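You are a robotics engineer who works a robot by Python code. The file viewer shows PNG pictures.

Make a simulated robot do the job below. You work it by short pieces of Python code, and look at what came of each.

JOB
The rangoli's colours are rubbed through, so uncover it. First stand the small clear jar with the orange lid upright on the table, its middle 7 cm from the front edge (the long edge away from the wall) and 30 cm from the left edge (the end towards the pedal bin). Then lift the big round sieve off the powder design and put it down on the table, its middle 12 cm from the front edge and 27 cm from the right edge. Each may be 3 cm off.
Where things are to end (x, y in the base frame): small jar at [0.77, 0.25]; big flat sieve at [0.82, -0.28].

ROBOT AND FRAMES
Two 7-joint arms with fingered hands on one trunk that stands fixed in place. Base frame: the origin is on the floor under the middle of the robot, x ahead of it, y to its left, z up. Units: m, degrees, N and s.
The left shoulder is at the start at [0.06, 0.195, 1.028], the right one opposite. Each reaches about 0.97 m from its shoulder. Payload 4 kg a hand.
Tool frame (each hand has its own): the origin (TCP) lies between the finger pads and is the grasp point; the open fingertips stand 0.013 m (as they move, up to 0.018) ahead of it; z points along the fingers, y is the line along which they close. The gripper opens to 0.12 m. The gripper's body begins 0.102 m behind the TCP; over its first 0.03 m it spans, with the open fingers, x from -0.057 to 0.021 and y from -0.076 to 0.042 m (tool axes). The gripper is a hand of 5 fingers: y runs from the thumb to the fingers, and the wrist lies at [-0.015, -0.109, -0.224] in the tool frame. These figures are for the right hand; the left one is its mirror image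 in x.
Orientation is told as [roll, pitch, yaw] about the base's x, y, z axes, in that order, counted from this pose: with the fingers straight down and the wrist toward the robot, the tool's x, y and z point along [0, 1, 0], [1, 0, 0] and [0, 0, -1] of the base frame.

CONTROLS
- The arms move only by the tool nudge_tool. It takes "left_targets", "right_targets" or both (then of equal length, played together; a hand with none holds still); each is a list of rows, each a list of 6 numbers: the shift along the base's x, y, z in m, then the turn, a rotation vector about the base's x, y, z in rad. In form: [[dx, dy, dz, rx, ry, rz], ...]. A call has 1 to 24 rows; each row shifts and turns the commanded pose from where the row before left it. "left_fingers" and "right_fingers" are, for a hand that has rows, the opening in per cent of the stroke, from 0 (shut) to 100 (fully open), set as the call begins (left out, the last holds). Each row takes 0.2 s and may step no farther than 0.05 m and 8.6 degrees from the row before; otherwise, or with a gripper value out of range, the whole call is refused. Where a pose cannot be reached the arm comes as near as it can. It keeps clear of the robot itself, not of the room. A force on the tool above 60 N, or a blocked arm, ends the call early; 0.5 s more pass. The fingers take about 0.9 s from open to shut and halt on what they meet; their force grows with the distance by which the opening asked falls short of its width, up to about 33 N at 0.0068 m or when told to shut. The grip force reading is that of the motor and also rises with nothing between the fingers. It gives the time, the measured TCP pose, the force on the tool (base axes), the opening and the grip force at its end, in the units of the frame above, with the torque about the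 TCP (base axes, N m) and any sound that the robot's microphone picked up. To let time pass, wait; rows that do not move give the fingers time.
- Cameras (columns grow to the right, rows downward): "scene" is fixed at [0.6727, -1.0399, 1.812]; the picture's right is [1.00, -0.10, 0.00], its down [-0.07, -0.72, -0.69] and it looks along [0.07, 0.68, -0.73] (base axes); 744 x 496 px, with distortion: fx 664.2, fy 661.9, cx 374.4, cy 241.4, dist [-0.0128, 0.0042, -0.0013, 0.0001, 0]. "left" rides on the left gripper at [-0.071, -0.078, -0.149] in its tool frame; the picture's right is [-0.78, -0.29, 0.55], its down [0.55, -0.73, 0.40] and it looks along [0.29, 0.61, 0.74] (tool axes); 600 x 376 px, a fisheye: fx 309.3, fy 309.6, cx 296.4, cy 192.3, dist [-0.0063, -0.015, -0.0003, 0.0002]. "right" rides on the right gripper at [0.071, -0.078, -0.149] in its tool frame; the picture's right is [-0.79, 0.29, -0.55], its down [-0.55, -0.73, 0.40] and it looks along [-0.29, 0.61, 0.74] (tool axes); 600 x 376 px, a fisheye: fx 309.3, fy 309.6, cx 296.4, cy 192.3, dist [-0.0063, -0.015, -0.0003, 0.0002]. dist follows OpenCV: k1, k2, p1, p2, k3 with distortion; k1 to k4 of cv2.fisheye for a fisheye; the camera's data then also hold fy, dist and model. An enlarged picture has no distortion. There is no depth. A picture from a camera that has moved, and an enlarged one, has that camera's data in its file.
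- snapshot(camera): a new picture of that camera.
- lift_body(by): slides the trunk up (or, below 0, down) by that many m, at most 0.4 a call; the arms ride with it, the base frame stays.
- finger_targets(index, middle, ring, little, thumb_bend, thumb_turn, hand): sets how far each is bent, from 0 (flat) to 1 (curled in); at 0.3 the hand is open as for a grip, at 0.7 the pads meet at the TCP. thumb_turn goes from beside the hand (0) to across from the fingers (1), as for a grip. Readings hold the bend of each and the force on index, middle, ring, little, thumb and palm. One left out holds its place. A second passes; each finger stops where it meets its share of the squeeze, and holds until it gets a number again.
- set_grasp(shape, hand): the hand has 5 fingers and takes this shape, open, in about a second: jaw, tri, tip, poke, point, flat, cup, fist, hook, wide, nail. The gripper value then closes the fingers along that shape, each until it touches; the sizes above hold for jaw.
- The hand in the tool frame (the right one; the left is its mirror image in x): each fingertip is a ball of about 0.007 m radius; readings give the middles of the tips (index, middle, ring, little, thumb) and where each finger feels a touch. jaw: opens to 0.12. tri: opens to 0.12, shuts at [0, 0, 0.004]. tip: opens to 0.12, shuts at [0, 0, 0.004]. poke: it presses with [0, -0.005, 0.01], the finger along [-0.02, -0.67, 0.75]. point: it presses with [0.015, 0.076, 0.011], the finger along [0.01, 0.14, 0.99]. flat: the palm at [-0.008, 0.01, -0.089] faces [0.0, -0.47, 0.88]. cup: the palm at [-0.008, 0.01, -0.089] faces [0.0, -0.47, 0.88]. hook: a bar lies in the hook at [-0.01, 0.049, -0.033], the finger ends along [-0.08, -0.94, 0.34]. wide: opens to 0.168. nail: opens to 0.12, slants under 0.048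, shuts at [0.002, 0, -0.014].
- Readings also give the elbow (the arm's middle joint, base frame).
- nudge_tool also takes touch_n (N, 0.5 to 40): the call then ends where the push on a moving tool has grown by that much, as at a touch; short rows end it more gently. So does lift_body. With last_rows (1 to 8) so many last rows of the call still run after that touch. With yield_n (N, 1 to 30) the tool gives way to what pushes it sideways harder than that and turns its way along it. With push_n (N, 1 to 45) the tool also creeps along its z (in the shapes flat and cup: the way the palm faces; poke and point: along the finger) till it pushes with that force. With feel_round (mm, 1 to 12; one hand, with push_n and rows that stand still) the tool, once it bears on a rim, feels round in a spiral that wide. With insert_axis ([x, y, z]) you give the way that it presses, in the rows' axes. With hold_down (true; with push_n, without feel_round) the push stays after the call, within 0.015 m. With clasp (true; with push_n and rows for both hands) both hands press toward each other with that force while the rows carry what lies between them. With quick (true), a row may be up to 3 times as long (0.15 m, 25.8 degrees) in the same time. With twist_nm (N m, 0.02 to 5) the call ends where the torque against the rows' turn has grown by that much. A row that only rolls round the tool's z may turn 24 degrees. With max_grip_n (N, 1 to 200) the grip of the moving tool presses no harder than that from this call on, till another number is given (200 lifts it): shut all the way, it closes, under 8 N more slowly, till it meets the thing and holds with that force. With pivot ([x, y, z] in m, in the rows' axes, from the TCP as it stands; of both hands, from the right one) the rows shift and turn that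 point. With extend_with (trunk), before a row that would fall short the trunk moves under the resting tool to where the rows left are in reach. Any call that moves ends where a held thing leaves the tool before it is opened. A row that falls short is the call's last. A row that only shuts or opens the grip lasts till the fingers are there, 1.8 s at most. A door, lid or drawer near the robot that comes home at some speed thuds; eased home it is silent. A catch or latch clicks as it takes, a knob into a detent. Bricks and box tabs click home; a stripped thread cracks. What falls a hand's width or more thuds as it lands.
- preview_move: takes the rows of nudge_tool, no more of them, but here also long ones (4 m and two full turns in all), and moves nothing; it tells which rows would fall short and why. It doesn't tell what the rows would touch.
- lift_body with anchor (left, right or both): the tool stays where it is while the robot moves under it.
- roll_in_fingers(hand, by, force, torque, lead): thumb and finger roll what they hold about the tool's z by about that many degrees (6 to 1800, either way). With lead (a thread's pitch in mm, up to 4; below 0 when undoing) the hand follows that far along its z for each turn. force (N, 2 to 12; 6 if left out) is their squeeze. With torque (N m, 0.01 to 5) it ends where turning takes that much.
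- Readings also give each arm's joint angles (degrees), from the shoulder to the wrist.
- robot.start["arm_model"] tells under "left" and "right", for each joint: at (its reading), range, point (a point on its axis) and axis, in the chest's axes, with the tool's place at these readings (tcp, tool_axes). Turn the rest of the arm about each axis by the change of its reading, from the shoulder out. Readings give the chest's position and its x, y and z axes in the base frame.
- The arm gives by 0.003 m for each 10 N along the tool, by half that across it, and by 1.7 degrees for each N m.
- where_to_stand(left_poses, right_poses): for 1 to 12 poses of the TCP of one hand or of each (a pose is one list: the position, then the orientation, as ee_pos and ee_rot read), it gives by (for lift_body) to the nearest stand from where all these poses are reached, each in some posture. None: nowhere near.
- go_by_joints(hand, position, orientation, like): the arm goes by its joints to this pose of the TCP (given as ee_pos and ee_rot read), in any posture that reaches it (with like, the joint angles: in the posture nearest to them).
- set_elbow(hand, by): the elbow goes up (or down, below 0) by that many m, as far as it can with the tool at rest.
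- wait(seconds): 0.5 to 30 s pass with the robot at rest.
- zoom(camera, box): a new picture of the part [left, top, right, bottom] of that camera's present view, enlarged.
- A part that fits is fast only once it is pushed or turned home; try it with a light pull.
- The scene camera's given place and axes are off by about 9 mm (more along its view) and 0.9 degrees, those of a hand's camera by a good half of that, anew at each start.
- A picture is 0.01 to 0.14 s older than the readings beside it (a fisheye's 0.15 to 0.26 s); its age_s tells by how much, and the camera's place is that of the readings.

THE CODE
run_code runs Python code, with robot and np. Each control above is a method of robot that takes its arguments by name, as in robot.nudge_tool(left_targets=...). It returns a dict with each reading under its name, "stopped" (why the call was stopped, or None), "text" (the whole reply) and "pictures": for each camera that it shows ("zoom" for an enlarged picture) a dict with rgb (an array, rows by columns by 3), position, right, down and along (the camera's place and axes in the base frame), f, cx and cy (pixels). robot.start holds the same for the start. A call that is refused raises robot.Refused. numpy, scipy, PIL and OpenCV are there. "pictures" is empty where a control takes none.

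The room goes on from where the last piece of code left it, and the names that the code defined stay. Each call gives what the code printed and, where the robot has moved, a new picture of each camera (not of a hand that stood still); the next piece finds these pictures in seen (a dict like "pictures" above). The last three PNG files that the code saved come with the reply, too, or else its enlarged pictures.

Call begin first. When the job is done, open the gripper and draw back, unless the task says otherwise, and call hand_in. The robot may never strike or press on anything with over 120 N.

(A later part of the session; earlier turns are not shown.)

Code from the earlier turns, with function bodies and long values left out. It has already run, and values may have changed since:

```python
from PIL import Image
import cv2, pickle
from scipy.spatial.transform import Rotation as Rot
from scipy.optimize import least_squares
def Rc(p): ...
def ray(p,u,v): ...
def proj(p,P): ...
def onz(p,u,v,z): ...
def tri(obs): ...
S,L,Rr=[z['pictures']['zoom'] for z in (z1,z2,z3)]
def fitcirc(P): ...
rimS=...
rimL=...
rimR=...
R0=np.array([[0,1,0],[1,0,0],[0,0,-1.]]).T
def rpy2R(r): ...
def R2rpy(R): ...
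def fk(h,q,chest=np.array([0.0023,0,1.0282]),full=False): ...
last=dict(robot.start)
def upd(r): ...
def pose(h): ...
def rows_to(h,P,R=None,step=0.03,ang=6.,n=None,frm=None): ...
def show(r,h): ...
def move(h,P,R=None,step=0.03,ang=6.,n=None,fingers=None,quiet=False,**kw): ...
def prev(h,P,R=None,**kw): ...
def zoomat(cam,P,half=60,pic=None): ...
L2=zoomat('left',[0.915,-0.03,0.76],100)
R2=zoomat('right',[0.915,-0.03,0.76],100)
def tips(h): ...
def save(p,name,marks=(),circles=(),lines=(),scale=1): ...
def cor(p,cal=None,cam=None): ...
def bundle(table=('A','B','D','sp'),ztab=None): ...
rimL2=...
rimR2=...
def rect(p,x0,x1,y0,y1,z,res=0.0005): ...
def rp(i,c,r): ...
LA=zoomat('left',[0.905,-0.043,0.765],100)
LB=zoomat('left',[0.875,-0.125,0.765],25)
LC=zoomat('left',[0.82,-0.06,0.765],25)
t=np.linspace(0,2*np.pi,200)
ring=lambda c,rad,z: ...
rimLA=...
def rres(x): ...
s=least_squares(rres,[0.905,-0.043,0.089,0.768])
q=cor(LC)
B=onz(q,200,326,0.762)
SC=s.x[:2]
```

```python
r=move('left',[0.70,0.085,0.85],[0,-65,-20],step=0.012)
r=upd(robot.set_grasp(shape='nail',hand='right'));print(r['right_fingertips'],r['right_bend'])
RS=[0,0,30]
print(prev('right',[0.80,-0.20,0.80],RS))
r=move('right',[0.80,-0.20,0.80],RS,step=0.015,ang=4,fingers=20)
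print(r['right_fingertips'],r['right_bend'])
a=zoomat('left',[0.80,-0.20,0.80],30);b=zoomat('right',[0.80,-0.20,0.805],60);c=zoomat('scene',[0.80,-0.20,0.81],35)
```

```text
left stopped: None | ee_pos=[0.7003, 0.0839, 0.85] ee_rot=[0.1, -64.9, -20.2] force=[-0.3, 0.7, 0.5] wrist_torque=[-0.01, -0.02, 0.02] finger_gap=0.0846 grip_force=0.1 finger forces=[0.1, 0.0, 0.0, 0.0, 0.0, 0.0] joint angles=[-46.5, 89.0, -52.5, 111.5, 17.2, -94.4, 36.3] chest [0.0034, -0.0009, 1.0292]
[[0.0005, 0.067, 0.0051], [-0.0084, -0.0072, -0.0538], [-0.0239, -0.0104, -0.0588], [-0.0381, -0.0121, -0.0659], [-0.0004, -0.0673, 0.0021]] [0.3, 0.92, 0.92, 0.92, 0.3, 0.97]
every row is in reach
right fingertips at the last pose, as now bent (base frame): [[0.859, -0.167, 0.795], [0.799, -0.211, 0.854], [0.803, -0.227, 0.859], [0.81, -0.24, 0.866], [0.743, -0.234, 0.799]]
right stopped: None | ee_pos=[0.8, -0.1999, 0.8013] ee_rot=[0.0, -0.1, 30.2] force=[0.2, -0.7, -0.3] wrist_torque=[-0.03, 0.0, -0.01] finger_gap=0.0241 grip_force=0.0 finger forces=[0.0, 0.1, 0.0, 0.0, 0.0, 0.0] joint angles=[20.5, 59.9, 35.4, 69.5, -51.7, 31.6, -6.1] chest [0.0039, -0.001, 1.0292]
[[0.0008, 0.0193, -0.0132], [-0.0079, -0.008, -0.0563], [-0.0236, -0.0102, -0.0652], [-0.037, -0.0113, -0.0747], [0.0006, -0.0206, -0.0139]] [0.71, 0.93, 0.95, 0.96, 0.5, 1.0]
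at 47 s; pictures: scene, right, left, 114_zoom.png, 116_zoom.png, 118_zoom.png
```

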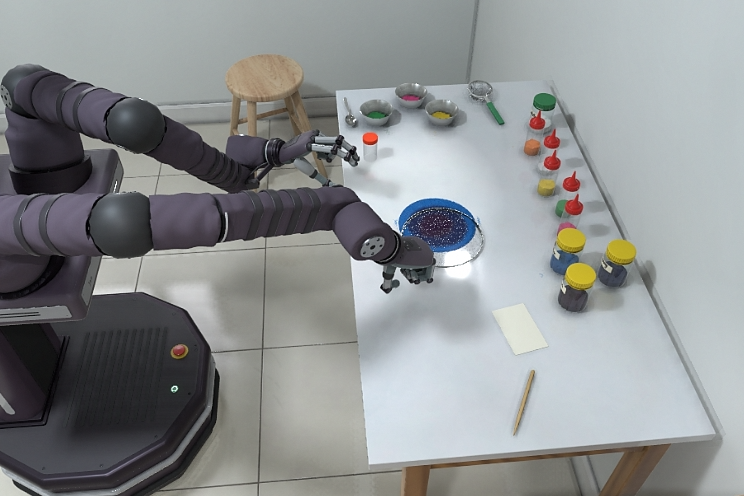

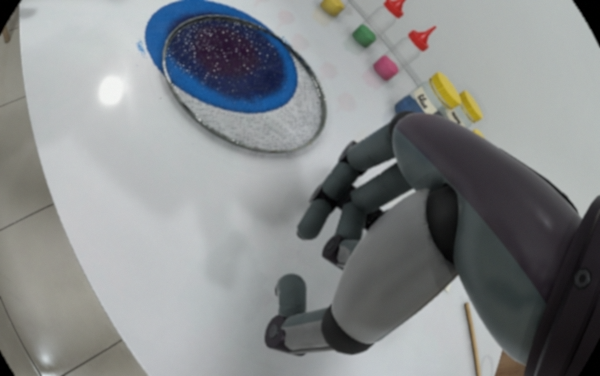

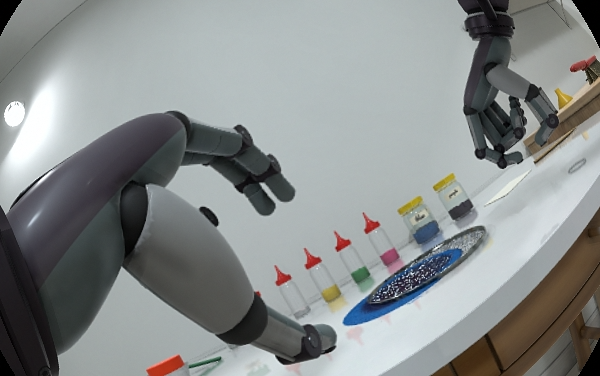

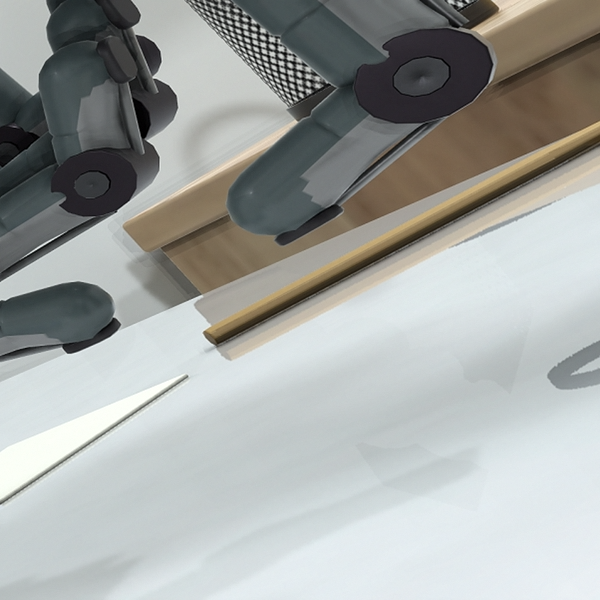

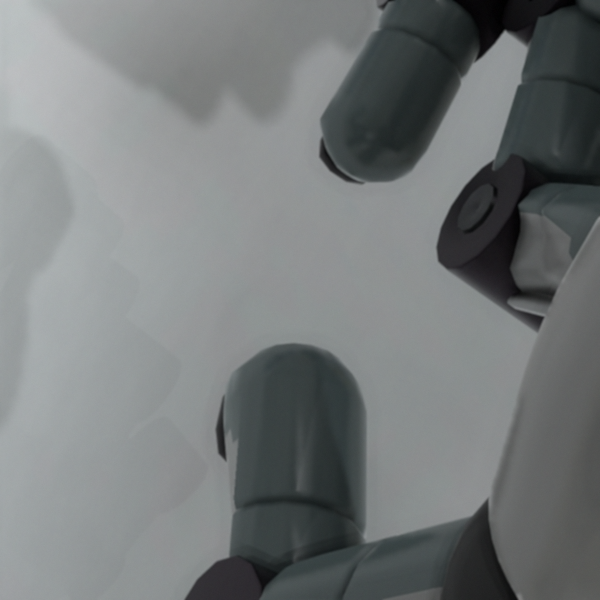

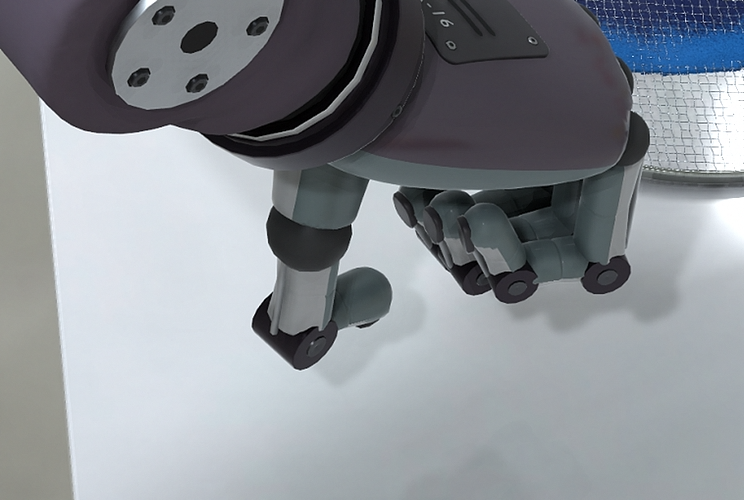

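```python
r=move('right',[0.78,-0.15,0.77],RS,step=0.008,fingers=12,touch_n=3)
r=move('right',[0.78,-0.15,0.745],RS,step=0.0012,touch_n=2)
r=upd(robot.wait(seconds=0.6));show(r,'right');print(r['right_fingertips'],tips('right'))
a=zoomat('left',[0.78,-0.15,0.77],28);b=zoomat('right',[0.78,-0.15,0.77],50)
```

```text
right stopped: None | ee_pos=[0.7804, -0.1504, 0.7688] ee_rot=[0.0, -0.1, 30.1] force=[-0.1, -0.6, 0.9] wrist_torque=[-0.02, -0.02, 0.02] finger_gap=0.0135 grip_force=0.0 finger forces=[0.0, 0.0, 0.0, 0.1, 0.1, 0.0] joint angles=[14.7, 58.6, 26.5, 77.6, -55.3, 22.4, 5.3] chest [0.0028, 0.0001, 1.0261]
right stopped: stopped in row 12 (right hand): the force on the tool changed by as much as was asked; the commanded pose now lies on the row's line, as far along as the tool got | ee_pos=[0.7804, -0.1515, 0.7577] ee_rot=[0.0, -0.1, 30.1] force=[-0.7, 0.1, 1.0] wrist_torque=[0.03, -0.01, 0.04] finger_gap=0.0148 grip_force=0.1 finger forces=[1.0, 0.1, 0.1, 0.1, 0.0, 0.0] joint angles=[14.7, 59.4, 25.6, 77.6, -55.5, 21.2, 5.2] chest [0.0027, 0.0001, 1.0261]
    right_touch [[0.0011, 0.0238, -0.009], None, None, None, None]
right stopped: None | ee_pos=[0.7803, -0.1515, 0.7581] ee_rot=[0.0, -0.1, 30.1] force=[0.6, -1.2, 0.9] wrist_torque=[0.01, -0.03, 0.0] finger_gap=0.0145 grip_force=0.1 finger forces=[1.3, 0.0, 0.1, 0.1, 0.0, 0.0] joint angles=[14.7, 59.4, 25.6, 77.6, -55.5, 21.2, 5.3] chest [0.0027, -0.0, 1.0261]
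    right_touch [[0.0007, 0.0245, -0.009], None, None, None, None]
[[0.0014, 0.0144, -0.0127], [-0.0079, -0.008, -0.0563], [-0.0245, -0.0098, -0.0662], [-0.0373, -0.011, -0.073], [0.0011, -0.0154, -0.0141]] [[ 0.792  -0.1431  0.7708]
 [ 0.7773 -0.1624  0.8144]
 [ 0.784  -0.1777  0.8243]
 [ 0.7894 -0.1894  0.8311]
 [ 0.7664 -0.1583  0.7722]]
at 53 s; pictures: scene, right, 124_zoom.png, 126_zoom.png
```

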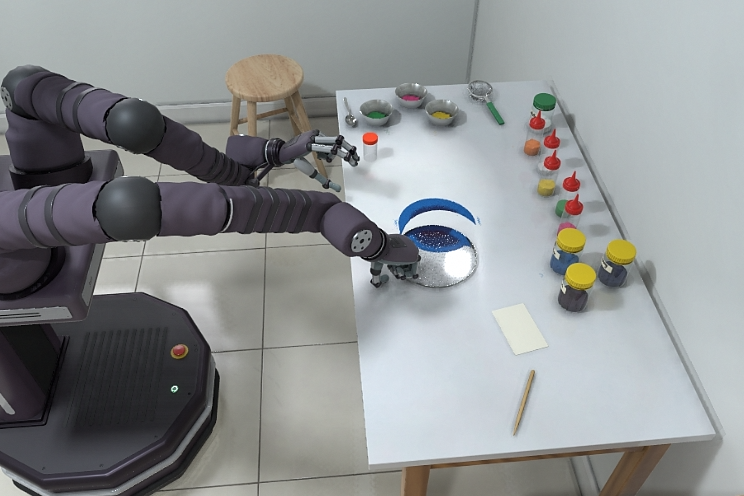

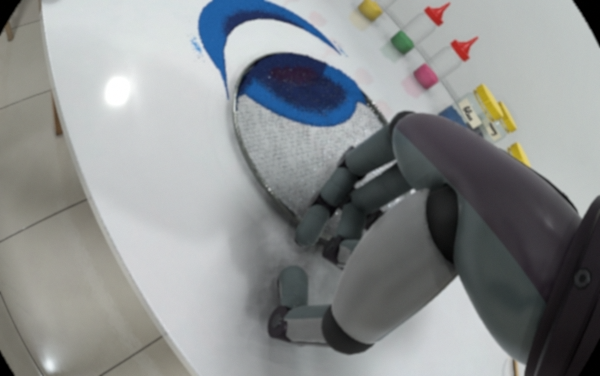

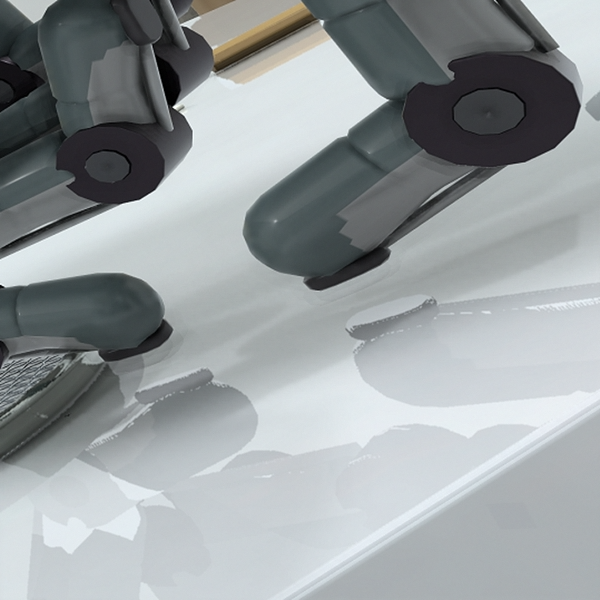

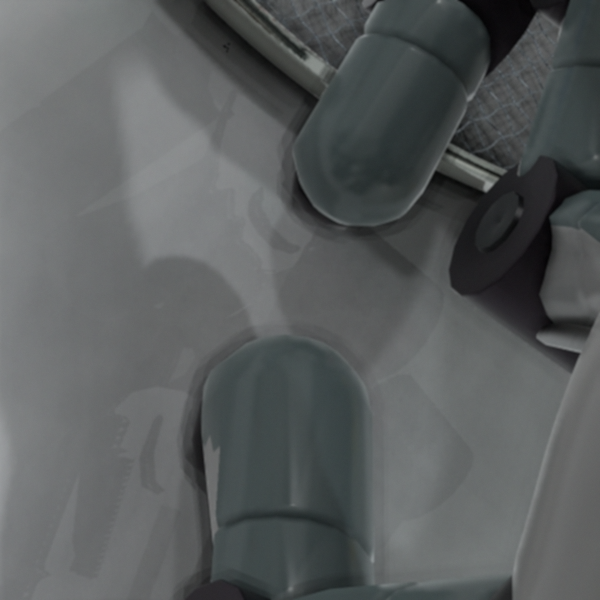

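```python
import os
print(sorted(f for f in os.listdir('.') if f[:3].isdigit() and int(f[:3])>=108))
print(r['text'])
c=zoomat('scene',[0.89,-0.06,0.765],65);d=zoomat('left',[0.89,-0.06,0.765],100);e=zoomat('right',[0.89,-0.04,0.765],120)
```

```text
[]
t: 53.4
left_ee_pos: [0.7004, 0.0838, 0.8502]
left_ee_rot: [0.2, -65.0, -20.2]
left_force: [0.5, 0.0, 0.5]
left_mean force: [-0.02, 0.19, -0.09]
left_wrist_torque: [0.01, 0.01, -0.01]
left_finger_gap: 0.0846
left_grip_force: 0.0
left_shape: tri
left_bend: [0.42, 0.42, 0.95, 0.96, 0.42, 0.99]
left_finger forces: [0.1, 0.1, 0.0, 0.0, 0.0, 0.1]
left_fingertips: [[-0.0092, 0.0489, 0.004], [0.0083, 0.0484, 0.0038], [0.0243, -0.0105, -0.066], [0.0365, -0.01, -0.0739], [0.0002, -0.0502, 0.0044]]
left_joint angles: [-46.7, 88.7, -52.7, 111.8, 17.1, -94.3, 36.5]
left_elbow: [0.3256, -0.0304, 1.0956]
right_ee_pos: [0.7803, -0.1515, 0.7581]
right_ee_rot: [0.0, -0.1, 30.1]
right_force: [0.6, -1.2, 0.9]
right_mean force: [-0.32, 0.17, 1.29]
right_wrist_torque: [0.01, -0.03, 0.0]
right_finger_gap: 0.0145
right_grip_force: 0.1
right_shape: nail
right_bend: [0.72, 0.93, 0.95, 0.96, 0.53, 1.0]
right_finger forces: [1.3, 0.0, 0.1, 0.1, 0.0, 0.0]
right_fingertips: [[0.0014, 0.0144, -0.0127], [-0.0079, -0.008, -0.0563], [-0.0245, -0.0098, -0.0662], [-0.0373, -0.011, -0.073], [0.0011, -0.0154, -0.0141]]
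right_touch: [[0.0007, 0.0245, -0.009], -, -, -, -]
right_joint angles: [14.7, 59.4, 25.6, 77.6, -55.5, 21.2, 5.3]
right_elbow: [0.3738, -0.3077, 1.1457]
trunk travel left (down, up): [-0.449, 0.141]
chest position: [0.0027, -0.0, 1.0261]
chest axes: [[1.0, 0.0, -0.0027], [0.0, 1.0, 0.0007], [0.0027, -0.0007, 1.0]]
at 53 s; pictures: 129_zoom.png, 131_zoom.png, 133_zoom.png
```

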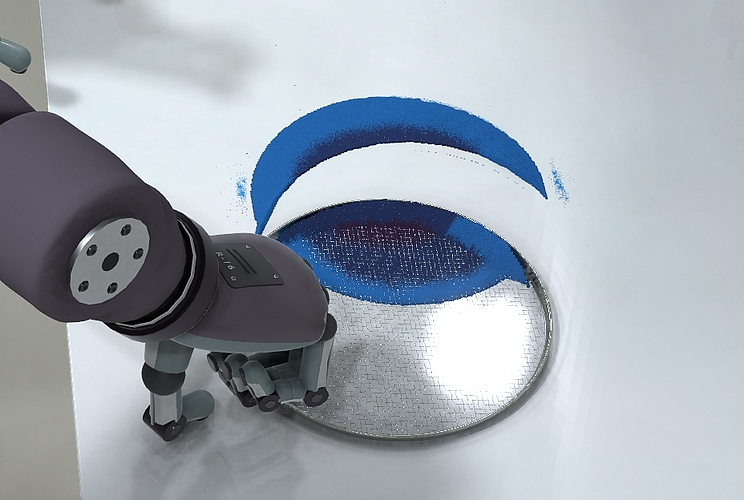

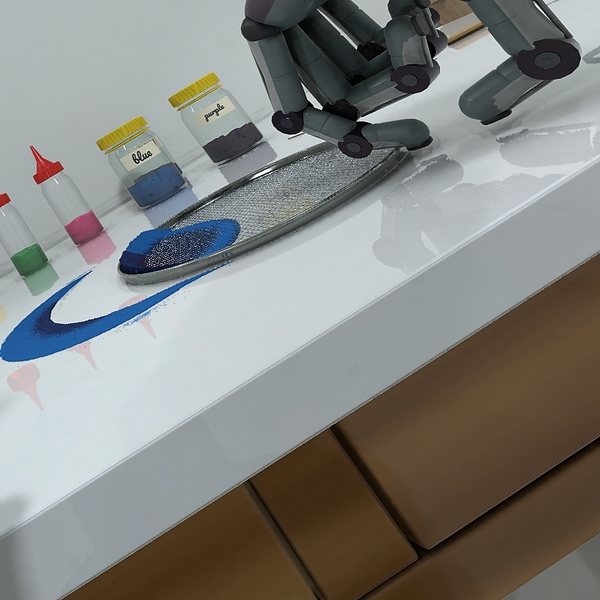

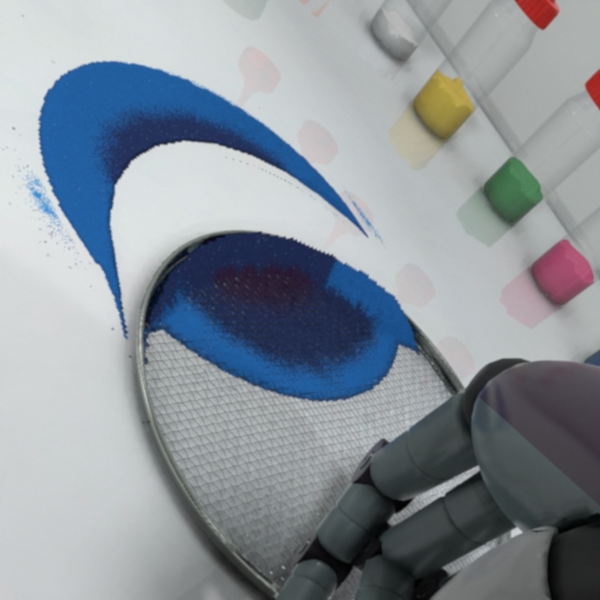

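```python
P,R=pose('right')
r=move('right',P+[0,0,0.015],RS,step=0.003)
r=move('right',P+[0,0,0.06],RS,step=0.01)
r=move('right',[0.70,-0.27,0.88],[0,0,15],step=0.015)
S3=zoomat('scene',[0.89,-0.06,0.765],65);R3=zoomat('right',[0.89,-0.06,0.765],100)
A_=rect(cor(S),0.77,1.03,-0.22,0.12,0.762,0.0005);B_=rect(cor(S3),0.77,1.03,-0.22,0.12,0.762,0.0005);C_=rect(cor(R3),0.77,1.03,-0.22,0.12,0.762,0.0005)
Image.fromarray(A_).save('a.png');Image.fromarray(B_).save('b.png');Image.fromarray(C_).save('c.png')
```

```text
right stopped: None | ee_pos=[0.7808, -0.1512, 0.7732] ee_rot=[0.2, -0.1, 29.7] force=[-0.5, 0.3, -0.2] wrist_torque=[0.0, 0.01, 0.0] finger_gap=0.0138 grip_force=0.0 finger forces=[0.0, 0.1, 0.0, 0.0, 0.0, 0.0] joint angles=[14.3, 57.9, 25.9, 78.1, -54.8, 22.3, 5.8] chest [0.0028, 0.0001, 1.0261]
right stopped: None | ee_pos=[0.7799, -0.1527, 0.8182] ee_rot=[-0.3, 0.2, 30.1] force=[-0.5, -0.3, -0.4] wrist_torque=[0.01, -0.01, -0.01] finger_gap=0.0138 grip_force=0.1 finger forces=[0.0, 0.0, 0.1, 0.0, 0.0, 0.0] joint angles=[14.5, 54.5, 29.2, 77.7, -52.4, 27.3, 3.3] chest [0.0027, -0.0, 1.0261]
right stopped: None | ee_pos=[0.6999, -0.2682, 0.8793] ee_rot=[0.1, -0.3, 15.1] force=[0.8, -1.1, -0.3] wrist_torque=[0.0, -0.02, 0.03] finger_gap=0.0138 grip_force=0.0 finger forces=[0.0, 0.0, 0.2, 0.0, 0.0, 0.0] joint angles=[19.3, 32.0, 20.0, 99.8, -49.9, 18.6, 16.3] chest [0.0024, -0.0002, 1.0262]
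at 59 s; pictures: scene, right, a.png, b.png, c.png
```

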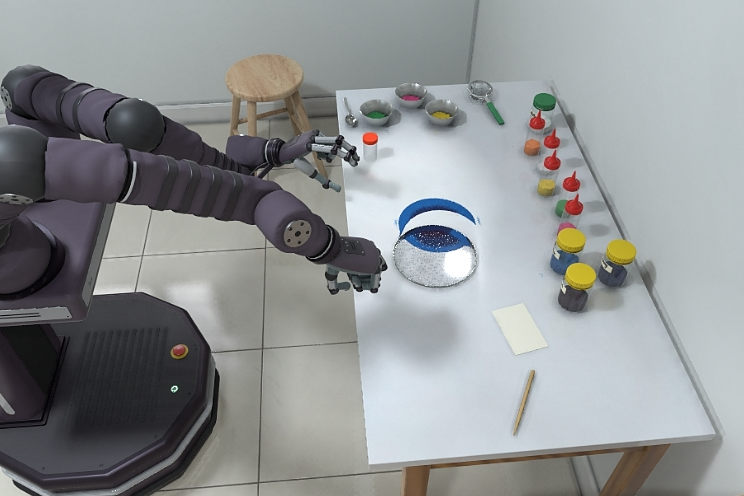

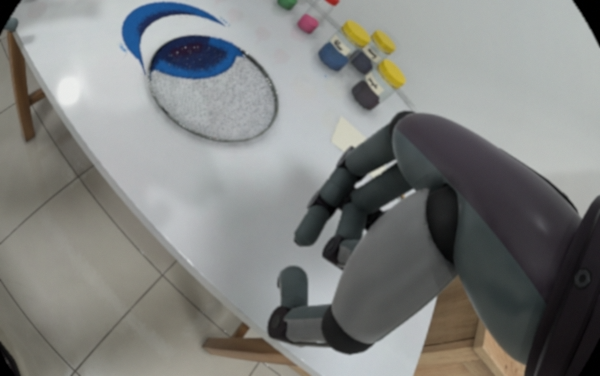

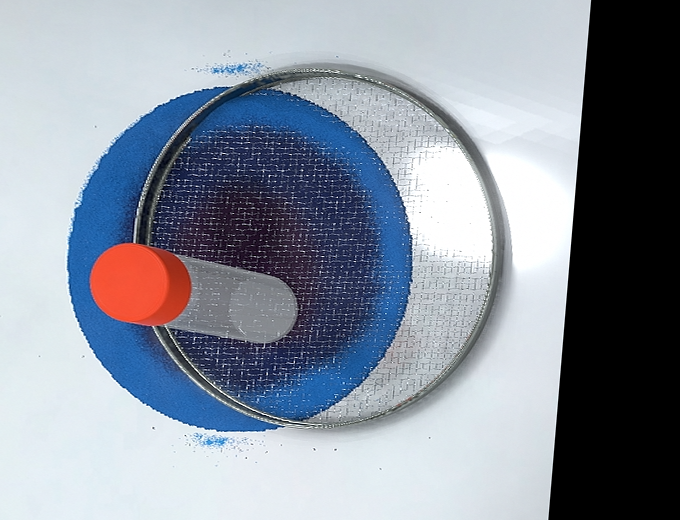

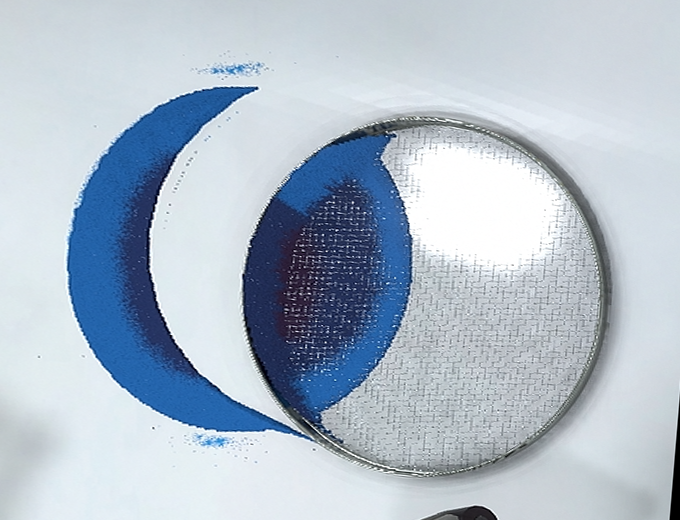

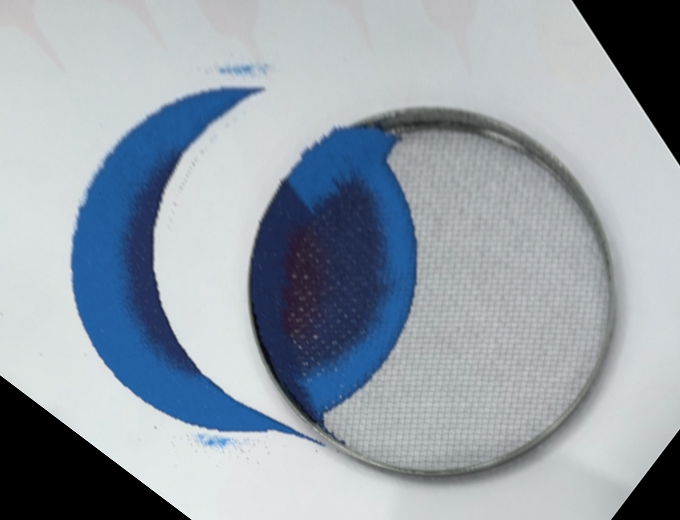

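```python
def side(p,h,half=0.03,zc=-0.005,res=0.0001,x=0.0):
    P,R=pose(h)
    ys=np.arange(half,-half,-res);zs=np.arange(zc-half*0.6,zc+half*0.6,res)
    Z,Y=np.meshgrid(zs,ys,indexing='ij')
    W=P+np.c_[np.full(Y.size,x),Y.ravel(),Z.ravel()]@R.T
    q=proj(p,W).reshape(*Y.shape,2).astype(np.float32)
    im=cv2.remap(p['rgb'],q[...,0],q[...,1],cv2.INTER_CUBIC)
    im=np.clip((im/255.)**0.7*255,0,255).astype(np.uint8)
    for k in np.arange(-0.03,0.031,0.005):
        c=int(round((half-k)/res));cv2.line(im,(c,0),(c,10),(255,0,0),1)
        rr=int(round((k-zs[0])/res));cv2.line(im,(0,rr),(10,rr),(255,0,0),1);cv2.putText(im,str(int(round(k*1000))),(12,rr+4),0,0.35,(255,0,0))
    for tp in last[h+'_fingertips']:
        cv2.circle(im,(int((half-tp[1])/res),int((tp[2]-zs[0])/res)),int(0.007/res),(0,255,0),1)
    return im
r=move('right',[0.70,-0.15,0.84],[0,0,39],step=0.015,fingers=4)
print(r['right_fingertips'])
a=zoomat('left',pose('right')[0],45);i1=side(cor(a),'right',zc=-0.013)
r=upd(robot.set_grasp(shape='tri',hand='right'))
r=upd(robot.nudge_tool(right_targets=[[0]*6]*3,right_fingers=4));print(r['right_fingertips'])
a=zoomat('left',pose('right')[0],45);i2=side(cor(a),'right',zc=0)
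Image.fromarray(np.vstack([i1,i2])).save('a.png')
```

```text
right stopped: None | ee_pos=[0.6998, -0.1521, 0.8407] ee_rot=[-0.1, 0.3, 38.9] force=[0.0, -1.0, -0.2] wrist_torque=[-0.02, -0.02, -0.02] finger_gap=0.0041 grip_force=0.1 finger forces=[0.0, 0.1, 0.0, 0.0, 0.1, 0.0] joint angles=[21.1, 42.9, 33.5, 96.5, -48.5, 23.4, -3.4] chest [0.0026, -0.0, 1.0262]
[[0.0013, 0.0085, -0.0125], [-0.0077, -0.0076, -0.0561], [-0.0245, -0.0098, -0.0662], [-0.0373, -0.011, -0.073], [0.0024, -0.0101, -0.0149]]
[[0.0078, 0.0084, 0.0059], [-0.0092, 0.0099, 0.005], [-0.0245, -0.0098, -0.0662], [-0.0373, -0.011, -0.073], [-0.0002, -0.0102, 0.0043]]
at 65 s; pictures: scene, right, a.png
```

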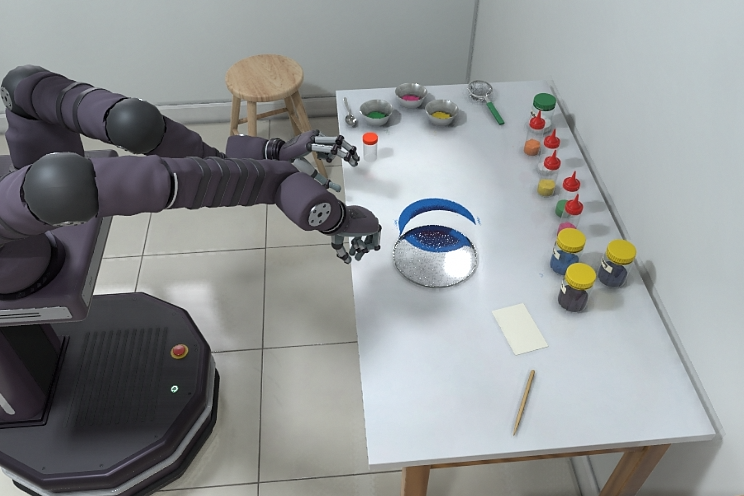

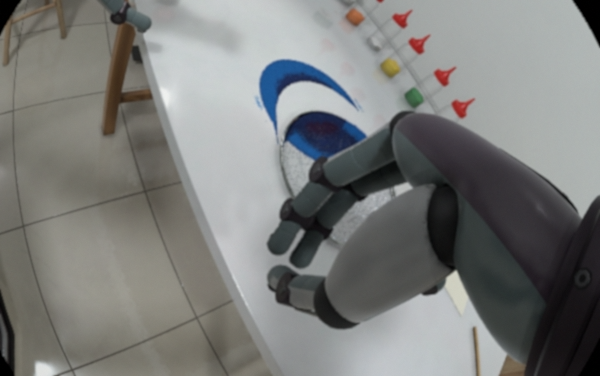

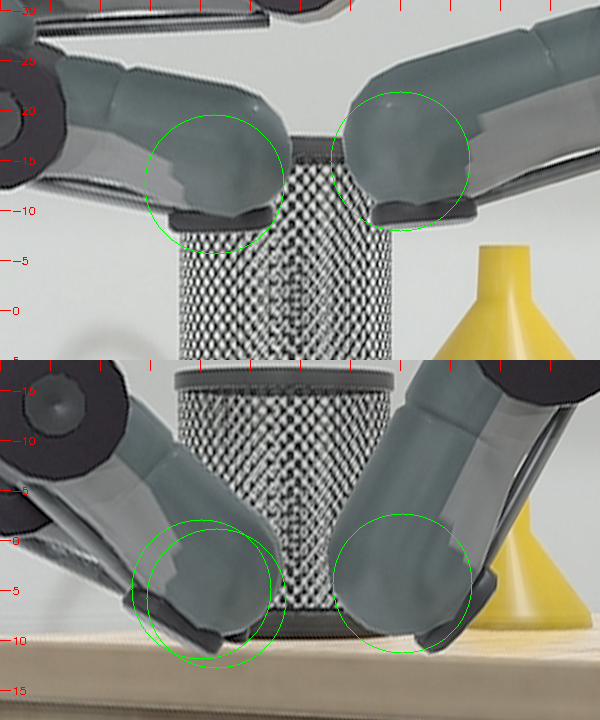

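```python
def edgefit(p,c0,z=0.7665,show_=None,r0=0.089,angs=np.arange(160,365,5)):
    # darkest ring along radial profiles
    g=p['rgb'].astype(np.float32).mean(2);pts=[]
    rs=np.arange(r0-0.008,r0+0.008,0.0002)
    for a_ in np.radians(angs):
        prof=[]
        for da in np.radians(np.linspace(-2,2,7)):
            W=np.c_[c0[0]+rs*np.cos(a_+da),c0[1]+rs*np.sin(a_+da),np.full(len(rs),z)]
            q=proj(p,W).astype(np.float32)
            prof.append(cv2.remap(g,q[None,:,0],q[None,:,1],cv2.INTER_LINEAR,borderValue=255)[0])
        pr=np.mean(prof,0);w=np.clip(np.percentile(pr,45)-pr,0,None)**2
        if w.sum()>0:
            rr=(w*rs).sum()/w.sum();pts.append([c0[0]+rr*np.cos(a_),c0[1]+rr*np.sin(a_)])
    return fitcirc(pts)
for p in (S,L,L2,R2): print('old',edgefit(cor(p),SC,z=0.7645))
for p in (S3,R3): print('new',edgefit(cor(p),[0.882,-0.095],z=0.7645))
def rimpose(c,th,pitch=-12,roll=0,z=0.768,rad=0.089):
    P=np.array([c[0]+rad*np.cos(np.radians(th)),c[1]+rad*np.sin(np.radians(th)),z])
    R=Rot.from_euler('z',th-180,degrees=True).as_matrix()@Rot.from_euler('x',roll,degrees=True).as_matrix()@Rot.from_euler('y',pitch,degrees=True).as_matrix()@R0
    return P,R
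def plist(P,R): return [float(x) for x in np.r_[P,R2rpy(R)]]
C=[0.882,-0.095]
for th,roll in((215,0),(235,0),(250,-15),(270,-25),(270,-35),(290,-35),(290,-45)):
    print(th,roll,robot.where_to_stand(right_poses=[plist(*rimpose(C,th,roll=roll))])['text'])
print(robot.where_to_stand(left_poses=[plist(*rimpose(C,170)),plist(*rimpose([0.82,-0.28],170))])['text'])
print(robot.where_to_stand(left_poses=[plist(*rimpose(C,170)),plist(*rimpose([0.82,-0.28],150))])['text'])
```

```text
old (array([ 0.9054, -0.0453]), np.float64(0.08717852664820615), np.float64(0.0007185329396236578))
old (array([ 0.9046, -0.0428]), np.float64(0.0874342388514891), np.float64(0.0006449968382909765))
old (array([ 0.9052, -0.0435]), np.float64(0.08720666722731456), np.float64(0.0009619487901428971))
old (array([ 0.9041, -0.0448]), np.float64(0.08755813143310383), np.float64(0.0014468135649236588))
new (array([ 0.8811, -0.098 ]), np.float64(0.08754480077616007), np.float64(0.0004976466366848742))
new (array([ 0.8778, -0.0986]), np.float64(0.08769835720173486), np.float64(0.00044983819289916787))
215 0 by: 0.0
235 0 by: None
250 -15 by: None
270 -25 by: None
270 -35 by: None
290 -35 by: None
290 -45 by: None
by: 0.0
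by: None
at 65 s; pictures: scene
```

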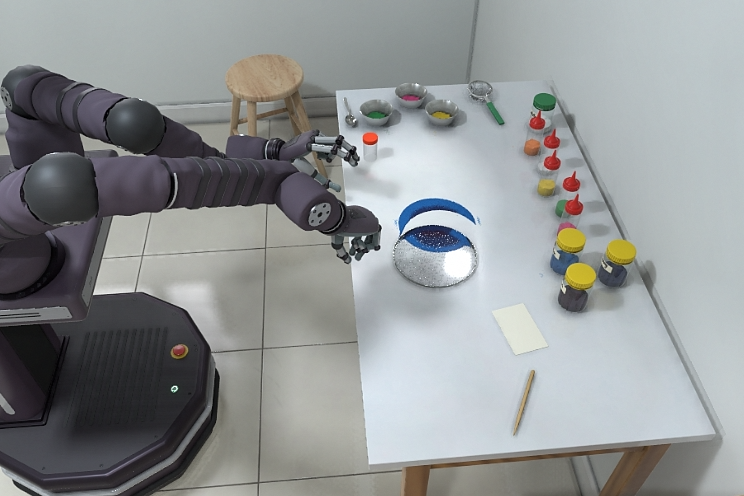

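```python
C=np.array([0.880,-0.097]);TH=210
Pp,Rp=rimpose(C,TH,pitch=-12,z=0.81,rad=0.0895)
print(Pp,R2rpy(Rp),prev('right',Pp,Rp))
r=move('right',Pp+[-0.01,-0.01,0.025],Rp,step=0.012,ang=3,fingers=11)
s1=zoomat('scene',[0.88,-0.08,0.765],65);print('scene',edgefit(cor(s1),C,z=0.7645,angs=np.arange(280,365,5)))
r=move('right',Pp+[0,0,-0.015],Rp,step=0.006,touch_n=3)
print(r['right_fingertips'],tips('right')[[0,1,4]])
b=zoomat('right',Pp+[0,0,-0.045],70);a=zoomat('left',Pp+[0,0,-0.035],35)
print('right',edgefit(cor(b),C,z=0.7645,angs=np.arange(160,200,3)))
def drop(h,z): 
    T=tips(h)[[0,1,4]].copy();T[:,2]=z;return T
for p,n in((a,'a.png'),(b,'b.png')):
    save(cor(p),n,lines=[ring(C,0.0885,0.767)],marks=drop('right',0.767),circles=[(x,0.007) for x in tips('right')[[0,1,4]]])
```

```text
[ 0.8025 -0.1418  0.81  ] [  0. -12.  30.] every row is in reach
right fingertips at the last pose, as now bent (base frame): [[0.806, -0.129, 0.806], [0.816, -0.143, 0.806], [0.793, -0.173, 0.872], [0.798, -0.185, 0.878], [0.794, -0.145, 0.803]]
right stopped: None | ee_pos=[0.7938, -0.1493, 0.8334] ee_rot=[-0.2, -12.1, 30.4] force=[1.6, -0.3, 1.2] wrist_torque=[0.02, 0.03, 0.01] finger_gap=0.0123 grip_force=0.0 finger forces=[0.0, 0.0, 0.0, 0.1, 0.0, 0.1] joint angles=[15.6, 50.2, 24.9, 85.4, -52.2, 9.3, 4.9] chest [0.0028, -0.0, 1.0262]
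scene (array([ 0.8842, -0.1016]), np.float64(0.08342036737853986), np.float64(0.0003434808725197088))
right stopped: None | ee_pos=[0.7994, -0.1435, 0.7953] ee_rot=[-0.1, -12.0, 29.7] force=[-0.9, -0.1, 0.5] wrist_torque=[0.03, 0.0, 0.01] finger_gap=0.0123 grip_force=0.1 finger forces=[0.0, 0.1, 0.0, 0.0, 0.0, 0.0] joint angles=[12.5, 54.2, 19.5, 83.1, -52.1, 5.2, 6.2] chest [0.0028, -0.0, 1.0262]
[[0.0076, 0.0128, 0.0045], [-0.0087, 0.0128, 0.0049], [-0.0245, -0.0098, -0.0662], [-0.0373, -0.011, -0.073], [-0.0001, -0.0143, 0.0037]] [[ 0.8073 -0.1302  0.7935]
 [ 0.8155 -0.1444  0.7932]
 [ 0.788  -0.1501  0.7887]]
right (array([ 0.8741, -0.0966]), np.float64(0.08460145306873318), np.float64(0.0008345741701915738))
at 69 s; pictures: scene, right, a.png, b.png
```

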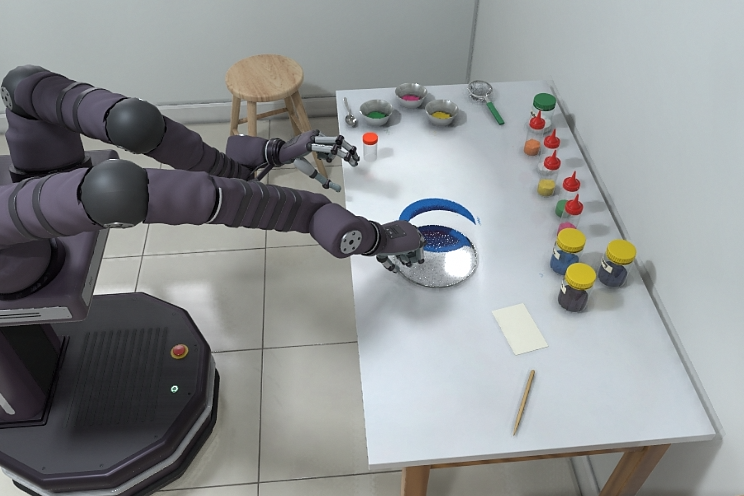

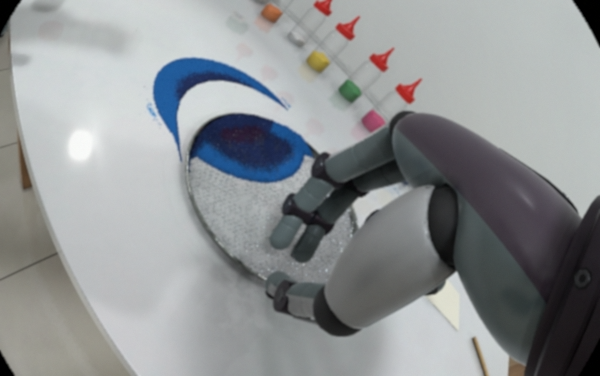

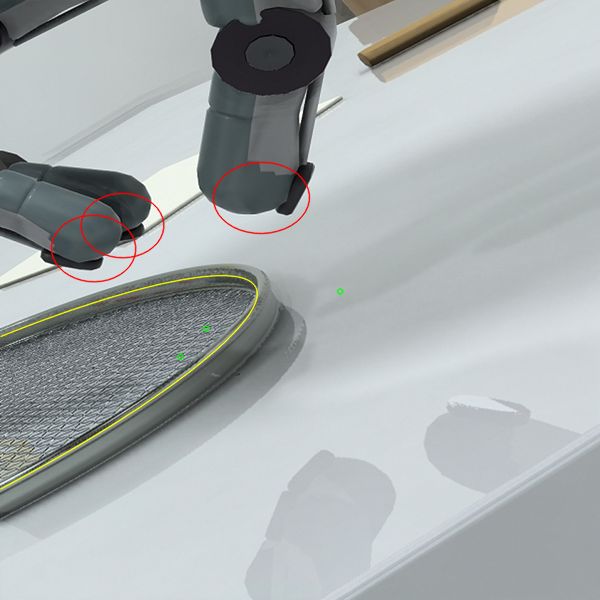

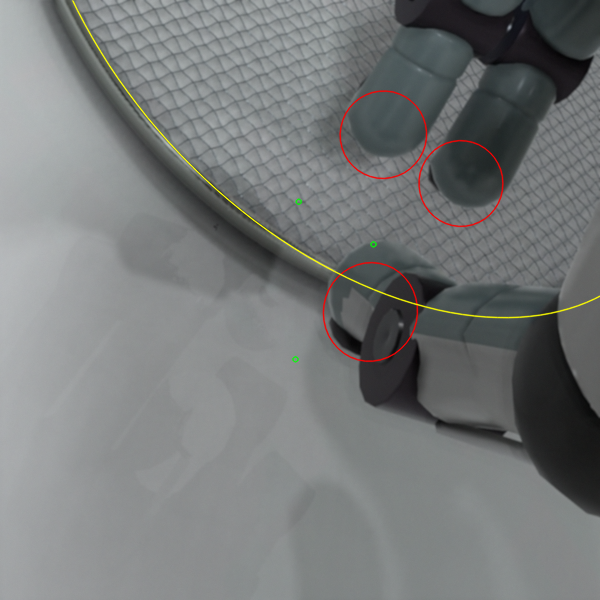

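```python
def radial(h,c=None):
    c=C if c is None else c
    T=tips(h)[[0,1,4]];return np.c_[np.linalg.norm(T[:,:2]-c,axis=1),T[:,2]]
def nud(h,d,n=1,rv=(0,0,0),quiet=False,**kw):
    r=upd(robot.nudge_tool(**{h+'_targets':[list(map(float,np.r_[np.array(d)/n,np.array(rv)/n]))]*n},**kw))
    if not quiet: show(r,h)
    return r
u_in=np.array([np.cos(np.radians(30)),np.sin(np.radians(30)),0])
r=nud('right',u_in*0.0015+[0,0,-0.014],n=7,touch_n=2);print(radial('right'))
b=zoomat('right',[0.802,-0.142,0.77],50);a=zoomat('left',[0.802,-0.142,0.77],28)
for p,n in((a,'a.png'),(b,'b.png')):
    save(cor(p),n,lines=[ring(C,0.090,0.768)],marks=drop('right',0.768),circles=[(x,0.007) for x in tips('right')[[0,1,4]]])
```

```text
right stopped: None | ee_pos=[0.8009, -0.1413, 0.7809] ee_rot=[0.0, -11.9, 29.7] force=[0.0, 0.4, -0.3] wrist_torque=[0.0, 0.0, 0.03] finger_gap=0.0123 grip_force=0.1 finger forces=[0.0, 0.0, 0.1, 0.0, 0.0, 0.1] joint angles=[12.0, 55.8, 18.2, 82.3, -52.0, 4.0, 6.2] chest [0.0028, -0.0, 1.0262]
[[0.0777 0.7791]
 [0.0775 0.7787]
 [0.1039 0.7743]]
at 72 s; pictures: scene, right, a.png, b.png
```

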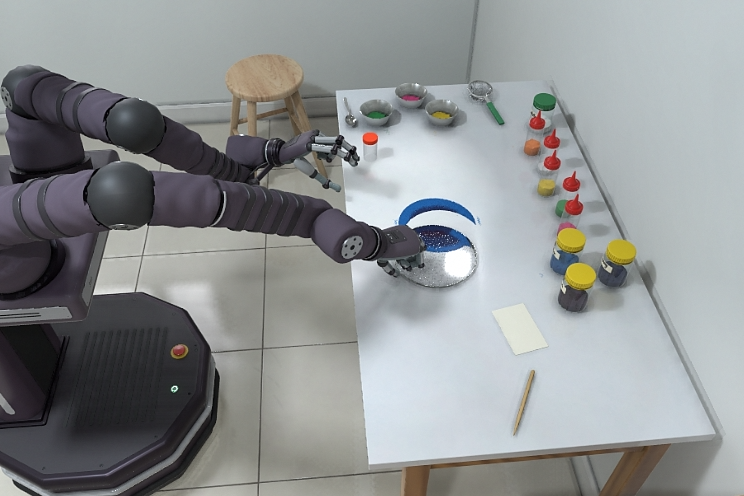

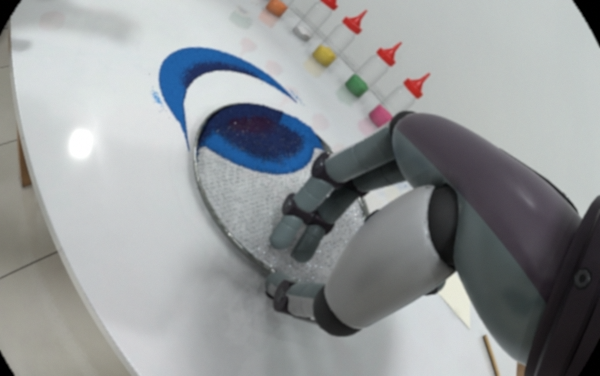

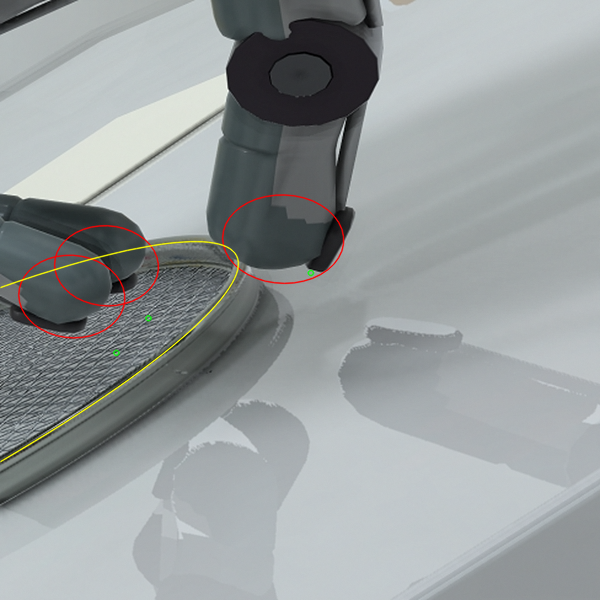

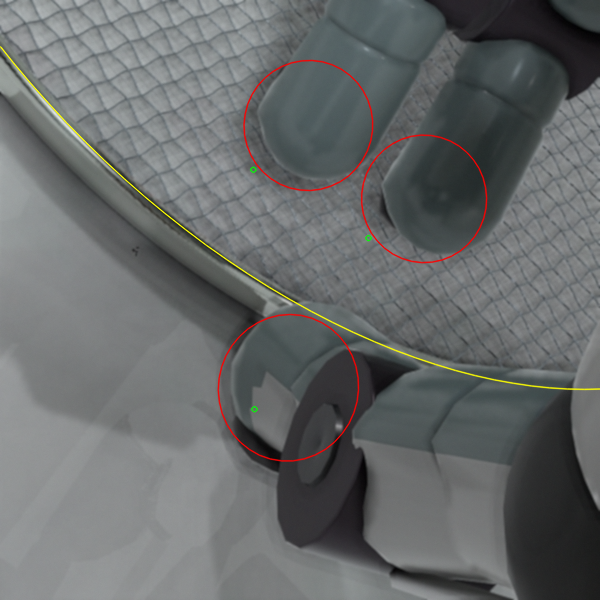

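```python
r=nud('right',[0,0,-0.012]-u_in*0.0005,n=16,touch_n=1.5);print(radial('right'))
r=upd(robot.wait(seconds=0.6));show(r,'right');print(r['right_mean force'],radial('right'))
b=zoomat('right',[0.802,-0.142,0.77],50);a=zoomat('left',[0.802,-0.142,0.77],28)
```

```text
right stopped: stopped in row 11 (right hand): the force on the tool changed by as much as was asked; the commanded pose now lies on the row's line, as far along as the tool got | ee_pos=[0.8032, -0.1413, 0.7771] ee_rot=[0.0, -11.9, 29.7] force=[0.7, -0.4, 1.7] wrist_torque=[0.0, 0.04, 0.01] finger_gap=0.0135 grip_force=0.1 finger forces=[0.0, 0.0, 0.0, 0.1, 1.5, 0.0] joint angles=[12.0, 56.5, 18.1, 81.8, -52.0, 3.8, 6.0] chest [0.0027, -0.0, 1.0262]
    right_touch [None, None, None, None, [0.0044, -0.0165, 0.0131]]
[[0.0755 0.7753]
 [0.0757 0.7749]
 [0.1028 0.7705]]
right stopped: None | ee_pos=[0.8032, -0.1413, 0.7774] ee_rot=[0.0, -11.9, 29.7] force=[0.6, -0.5, 2.1] wrist_torque=[-0.02, 0.03, -0.01] finger_gap=0.0122 grip_force=0.1 finger forces=[0.1, 0.0, 0.0, 0.0, 2.2, 0.0] joint angles=[12.0, 56.4, 18.1, 81.8, -52.0, 3.8, 6.0] chest [0.0027, -0.0, 1.0262]
    right_touch [None, None, None, None, [0.0038, -0.0171, 0.0133]]
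[0.57, -0.77, 1.92] [[0.0755 0.7756]
 [0.0757 0.7752]
 [0.1009 0.7707]]
at 75 s; pictures: scene, right, 179_zoom.png, 181_zoom.png
```

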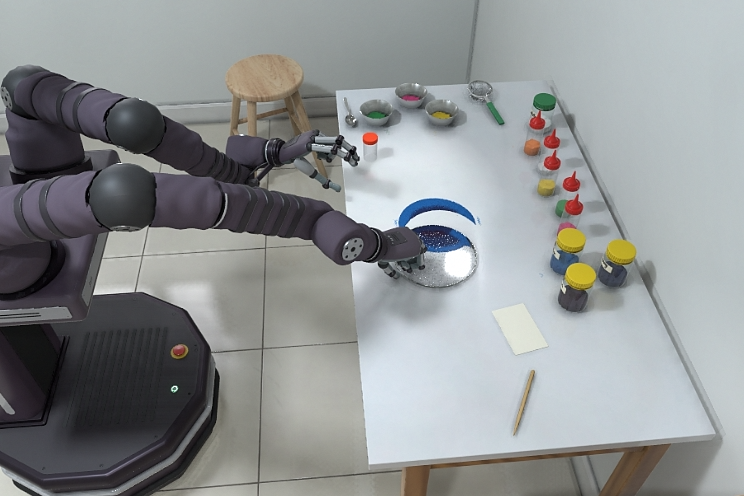

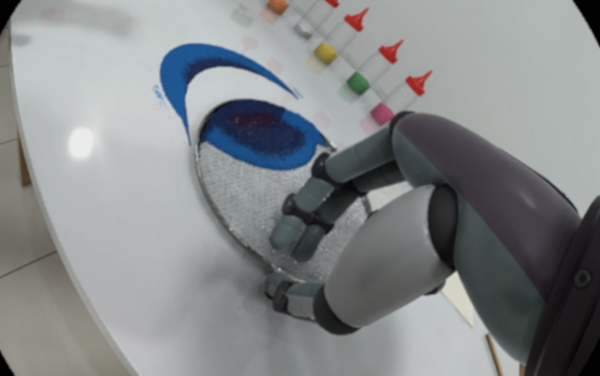

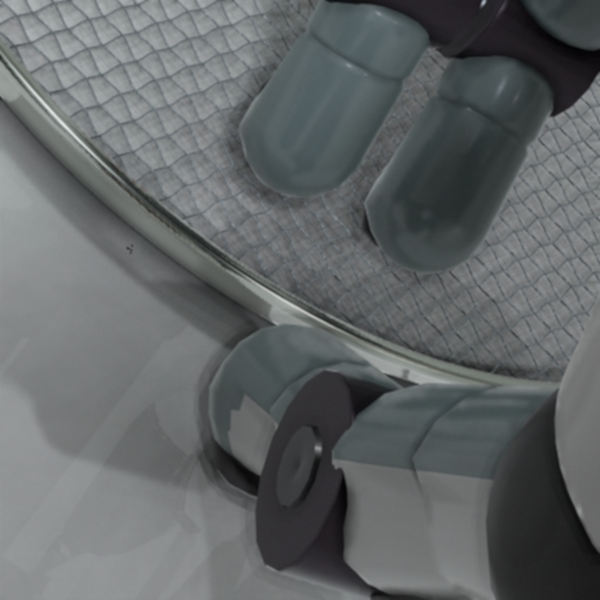

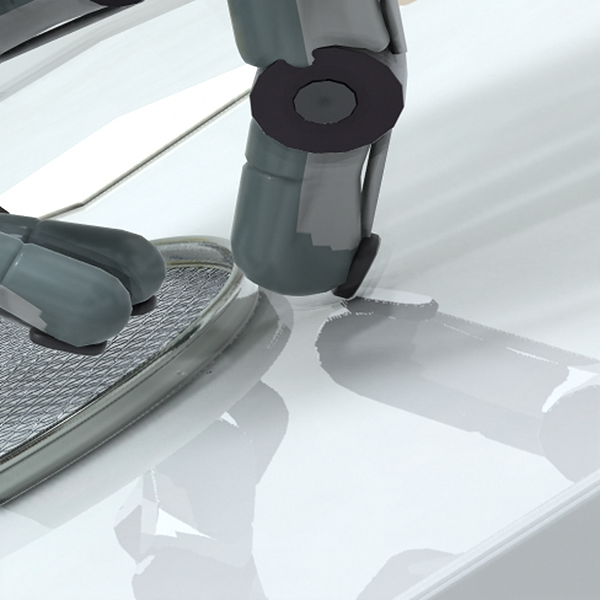

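```python
r=nud('right',[0,0,0.012],n=4)
Pp,Rp=rimpose(C,TH,pitch=-5,z=0.815,rad=0.0905)
r=move('right',Pp,Rp,step=0.008,ang=2)
r=upd(robot.set_grasp(shape='nail',hand='right'))
r=nud('right',[0,0,0],n=4,right_fingers=11);print(r['right_fingertips'])
def radial(h,c=None,idx=(0,4)):
    c=C if c is None else c
    T=tips(h)[list(idx)];return np.c_[np.linalg.norm(T[:,:2]-c,axis=1),T[:,2]]
print(radial('right'))
m=radial('right')[:,0].mean()
r=nud('right',u_in*(m-0.0905)+[0,0,0.768-pose('right')[0][2]],n=12,touch_n=2);print(radial('right'))
b=zoomat('right',[0.802,-0.142,0.775],50);a=zoomat('left',[0.802,-0.142,0.77],28)
```

```text
right stopped: None | ee_pos=[0.8017, -0.1424, 0.7885] ee_rot=[0.0, -11.9, 29.7] force=[0.4, 0.0, 0.1] wrist_torque=[-0.01, -0.03, -0.02] finger_gap=0.0149 grip_force=0.0 finger forces=[0.1, 0.0, 0.0, 0.0, 0.0, 0.0] joint angles=[12.2, 55.2, 18.9, 82.5, -51.8, 4.7, 5.9] chest [0.0027, -0.0, 1.0262]
right stopped: None | ee_pos=[0.8025, -0.1409, 0.8143] ee_rot=[-0.1, -5.1, 30.2] force=[-0.7, 0.3, -0.8] wrist_torque=[0.02, -0.03, 0.0] finger_gap=0.0149 grip_force=0.2 finger forces=[0.0, 0.0, 0.0, 0.1, 0.1, 0.0] joint angles=[13.9, 56.3, 28.0, 75.8, -51.3, 21.2, 2.0] chest [0.0028, -0.0, 1.0262]
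right stopped: None | ee_pos=[0.8025, -0.1414, 0.8141] ee_rot=[-0.1, -5.1, 30.2] force=[-0.1, 0.0, -1.2] wrist_torque=[-0.01, 0.02, 0.01] finger_gap=0.013 grip_force=0.2 finger forces=[0.1, 0.1, 0.0, 0.0, 0.0, 0.0] joint angles=[14.0, 56.4, 28.0, 75.8, -51.3, 21.2, 1.9] chest [0.0028, -0.0, 1.0262]
[[0.0011, 0.0139, -0.0125], [-0.0078, -0.0073, -0.0561], [-0.0243, -0.0101, -0.0654], [-0.0373, -0.011, -0.073], [0.0017, -0.0151, -0.0138]]
[[0.0766 0.8278]
 [0.1056 0.8265]]
right stopped: None | ee_pos=[0.8024, -0.1424, 0.7703] ee_rot=[-0.1, -5.1, 30.2] force=[0.1, -0.9, -0.5] wrist_torque=[-0.01, -0.03, 0.0] finger_gap=0.013 grip_force=0.1 finger forces=[0.0, 0.0, 0.0, 0.1, 0.0, 0.0] joint angles=[13.5, 59.9, 24.5, 75.5, -52.2, 16.7, 2.5] chest [0.0029, -0.0, 1.0262]
[[0.0772 0.784 ]
 [0.1062 0.7827]]
at 84 s; pictures: scene, right, 189_zoom.png, 191_zoom.png
```

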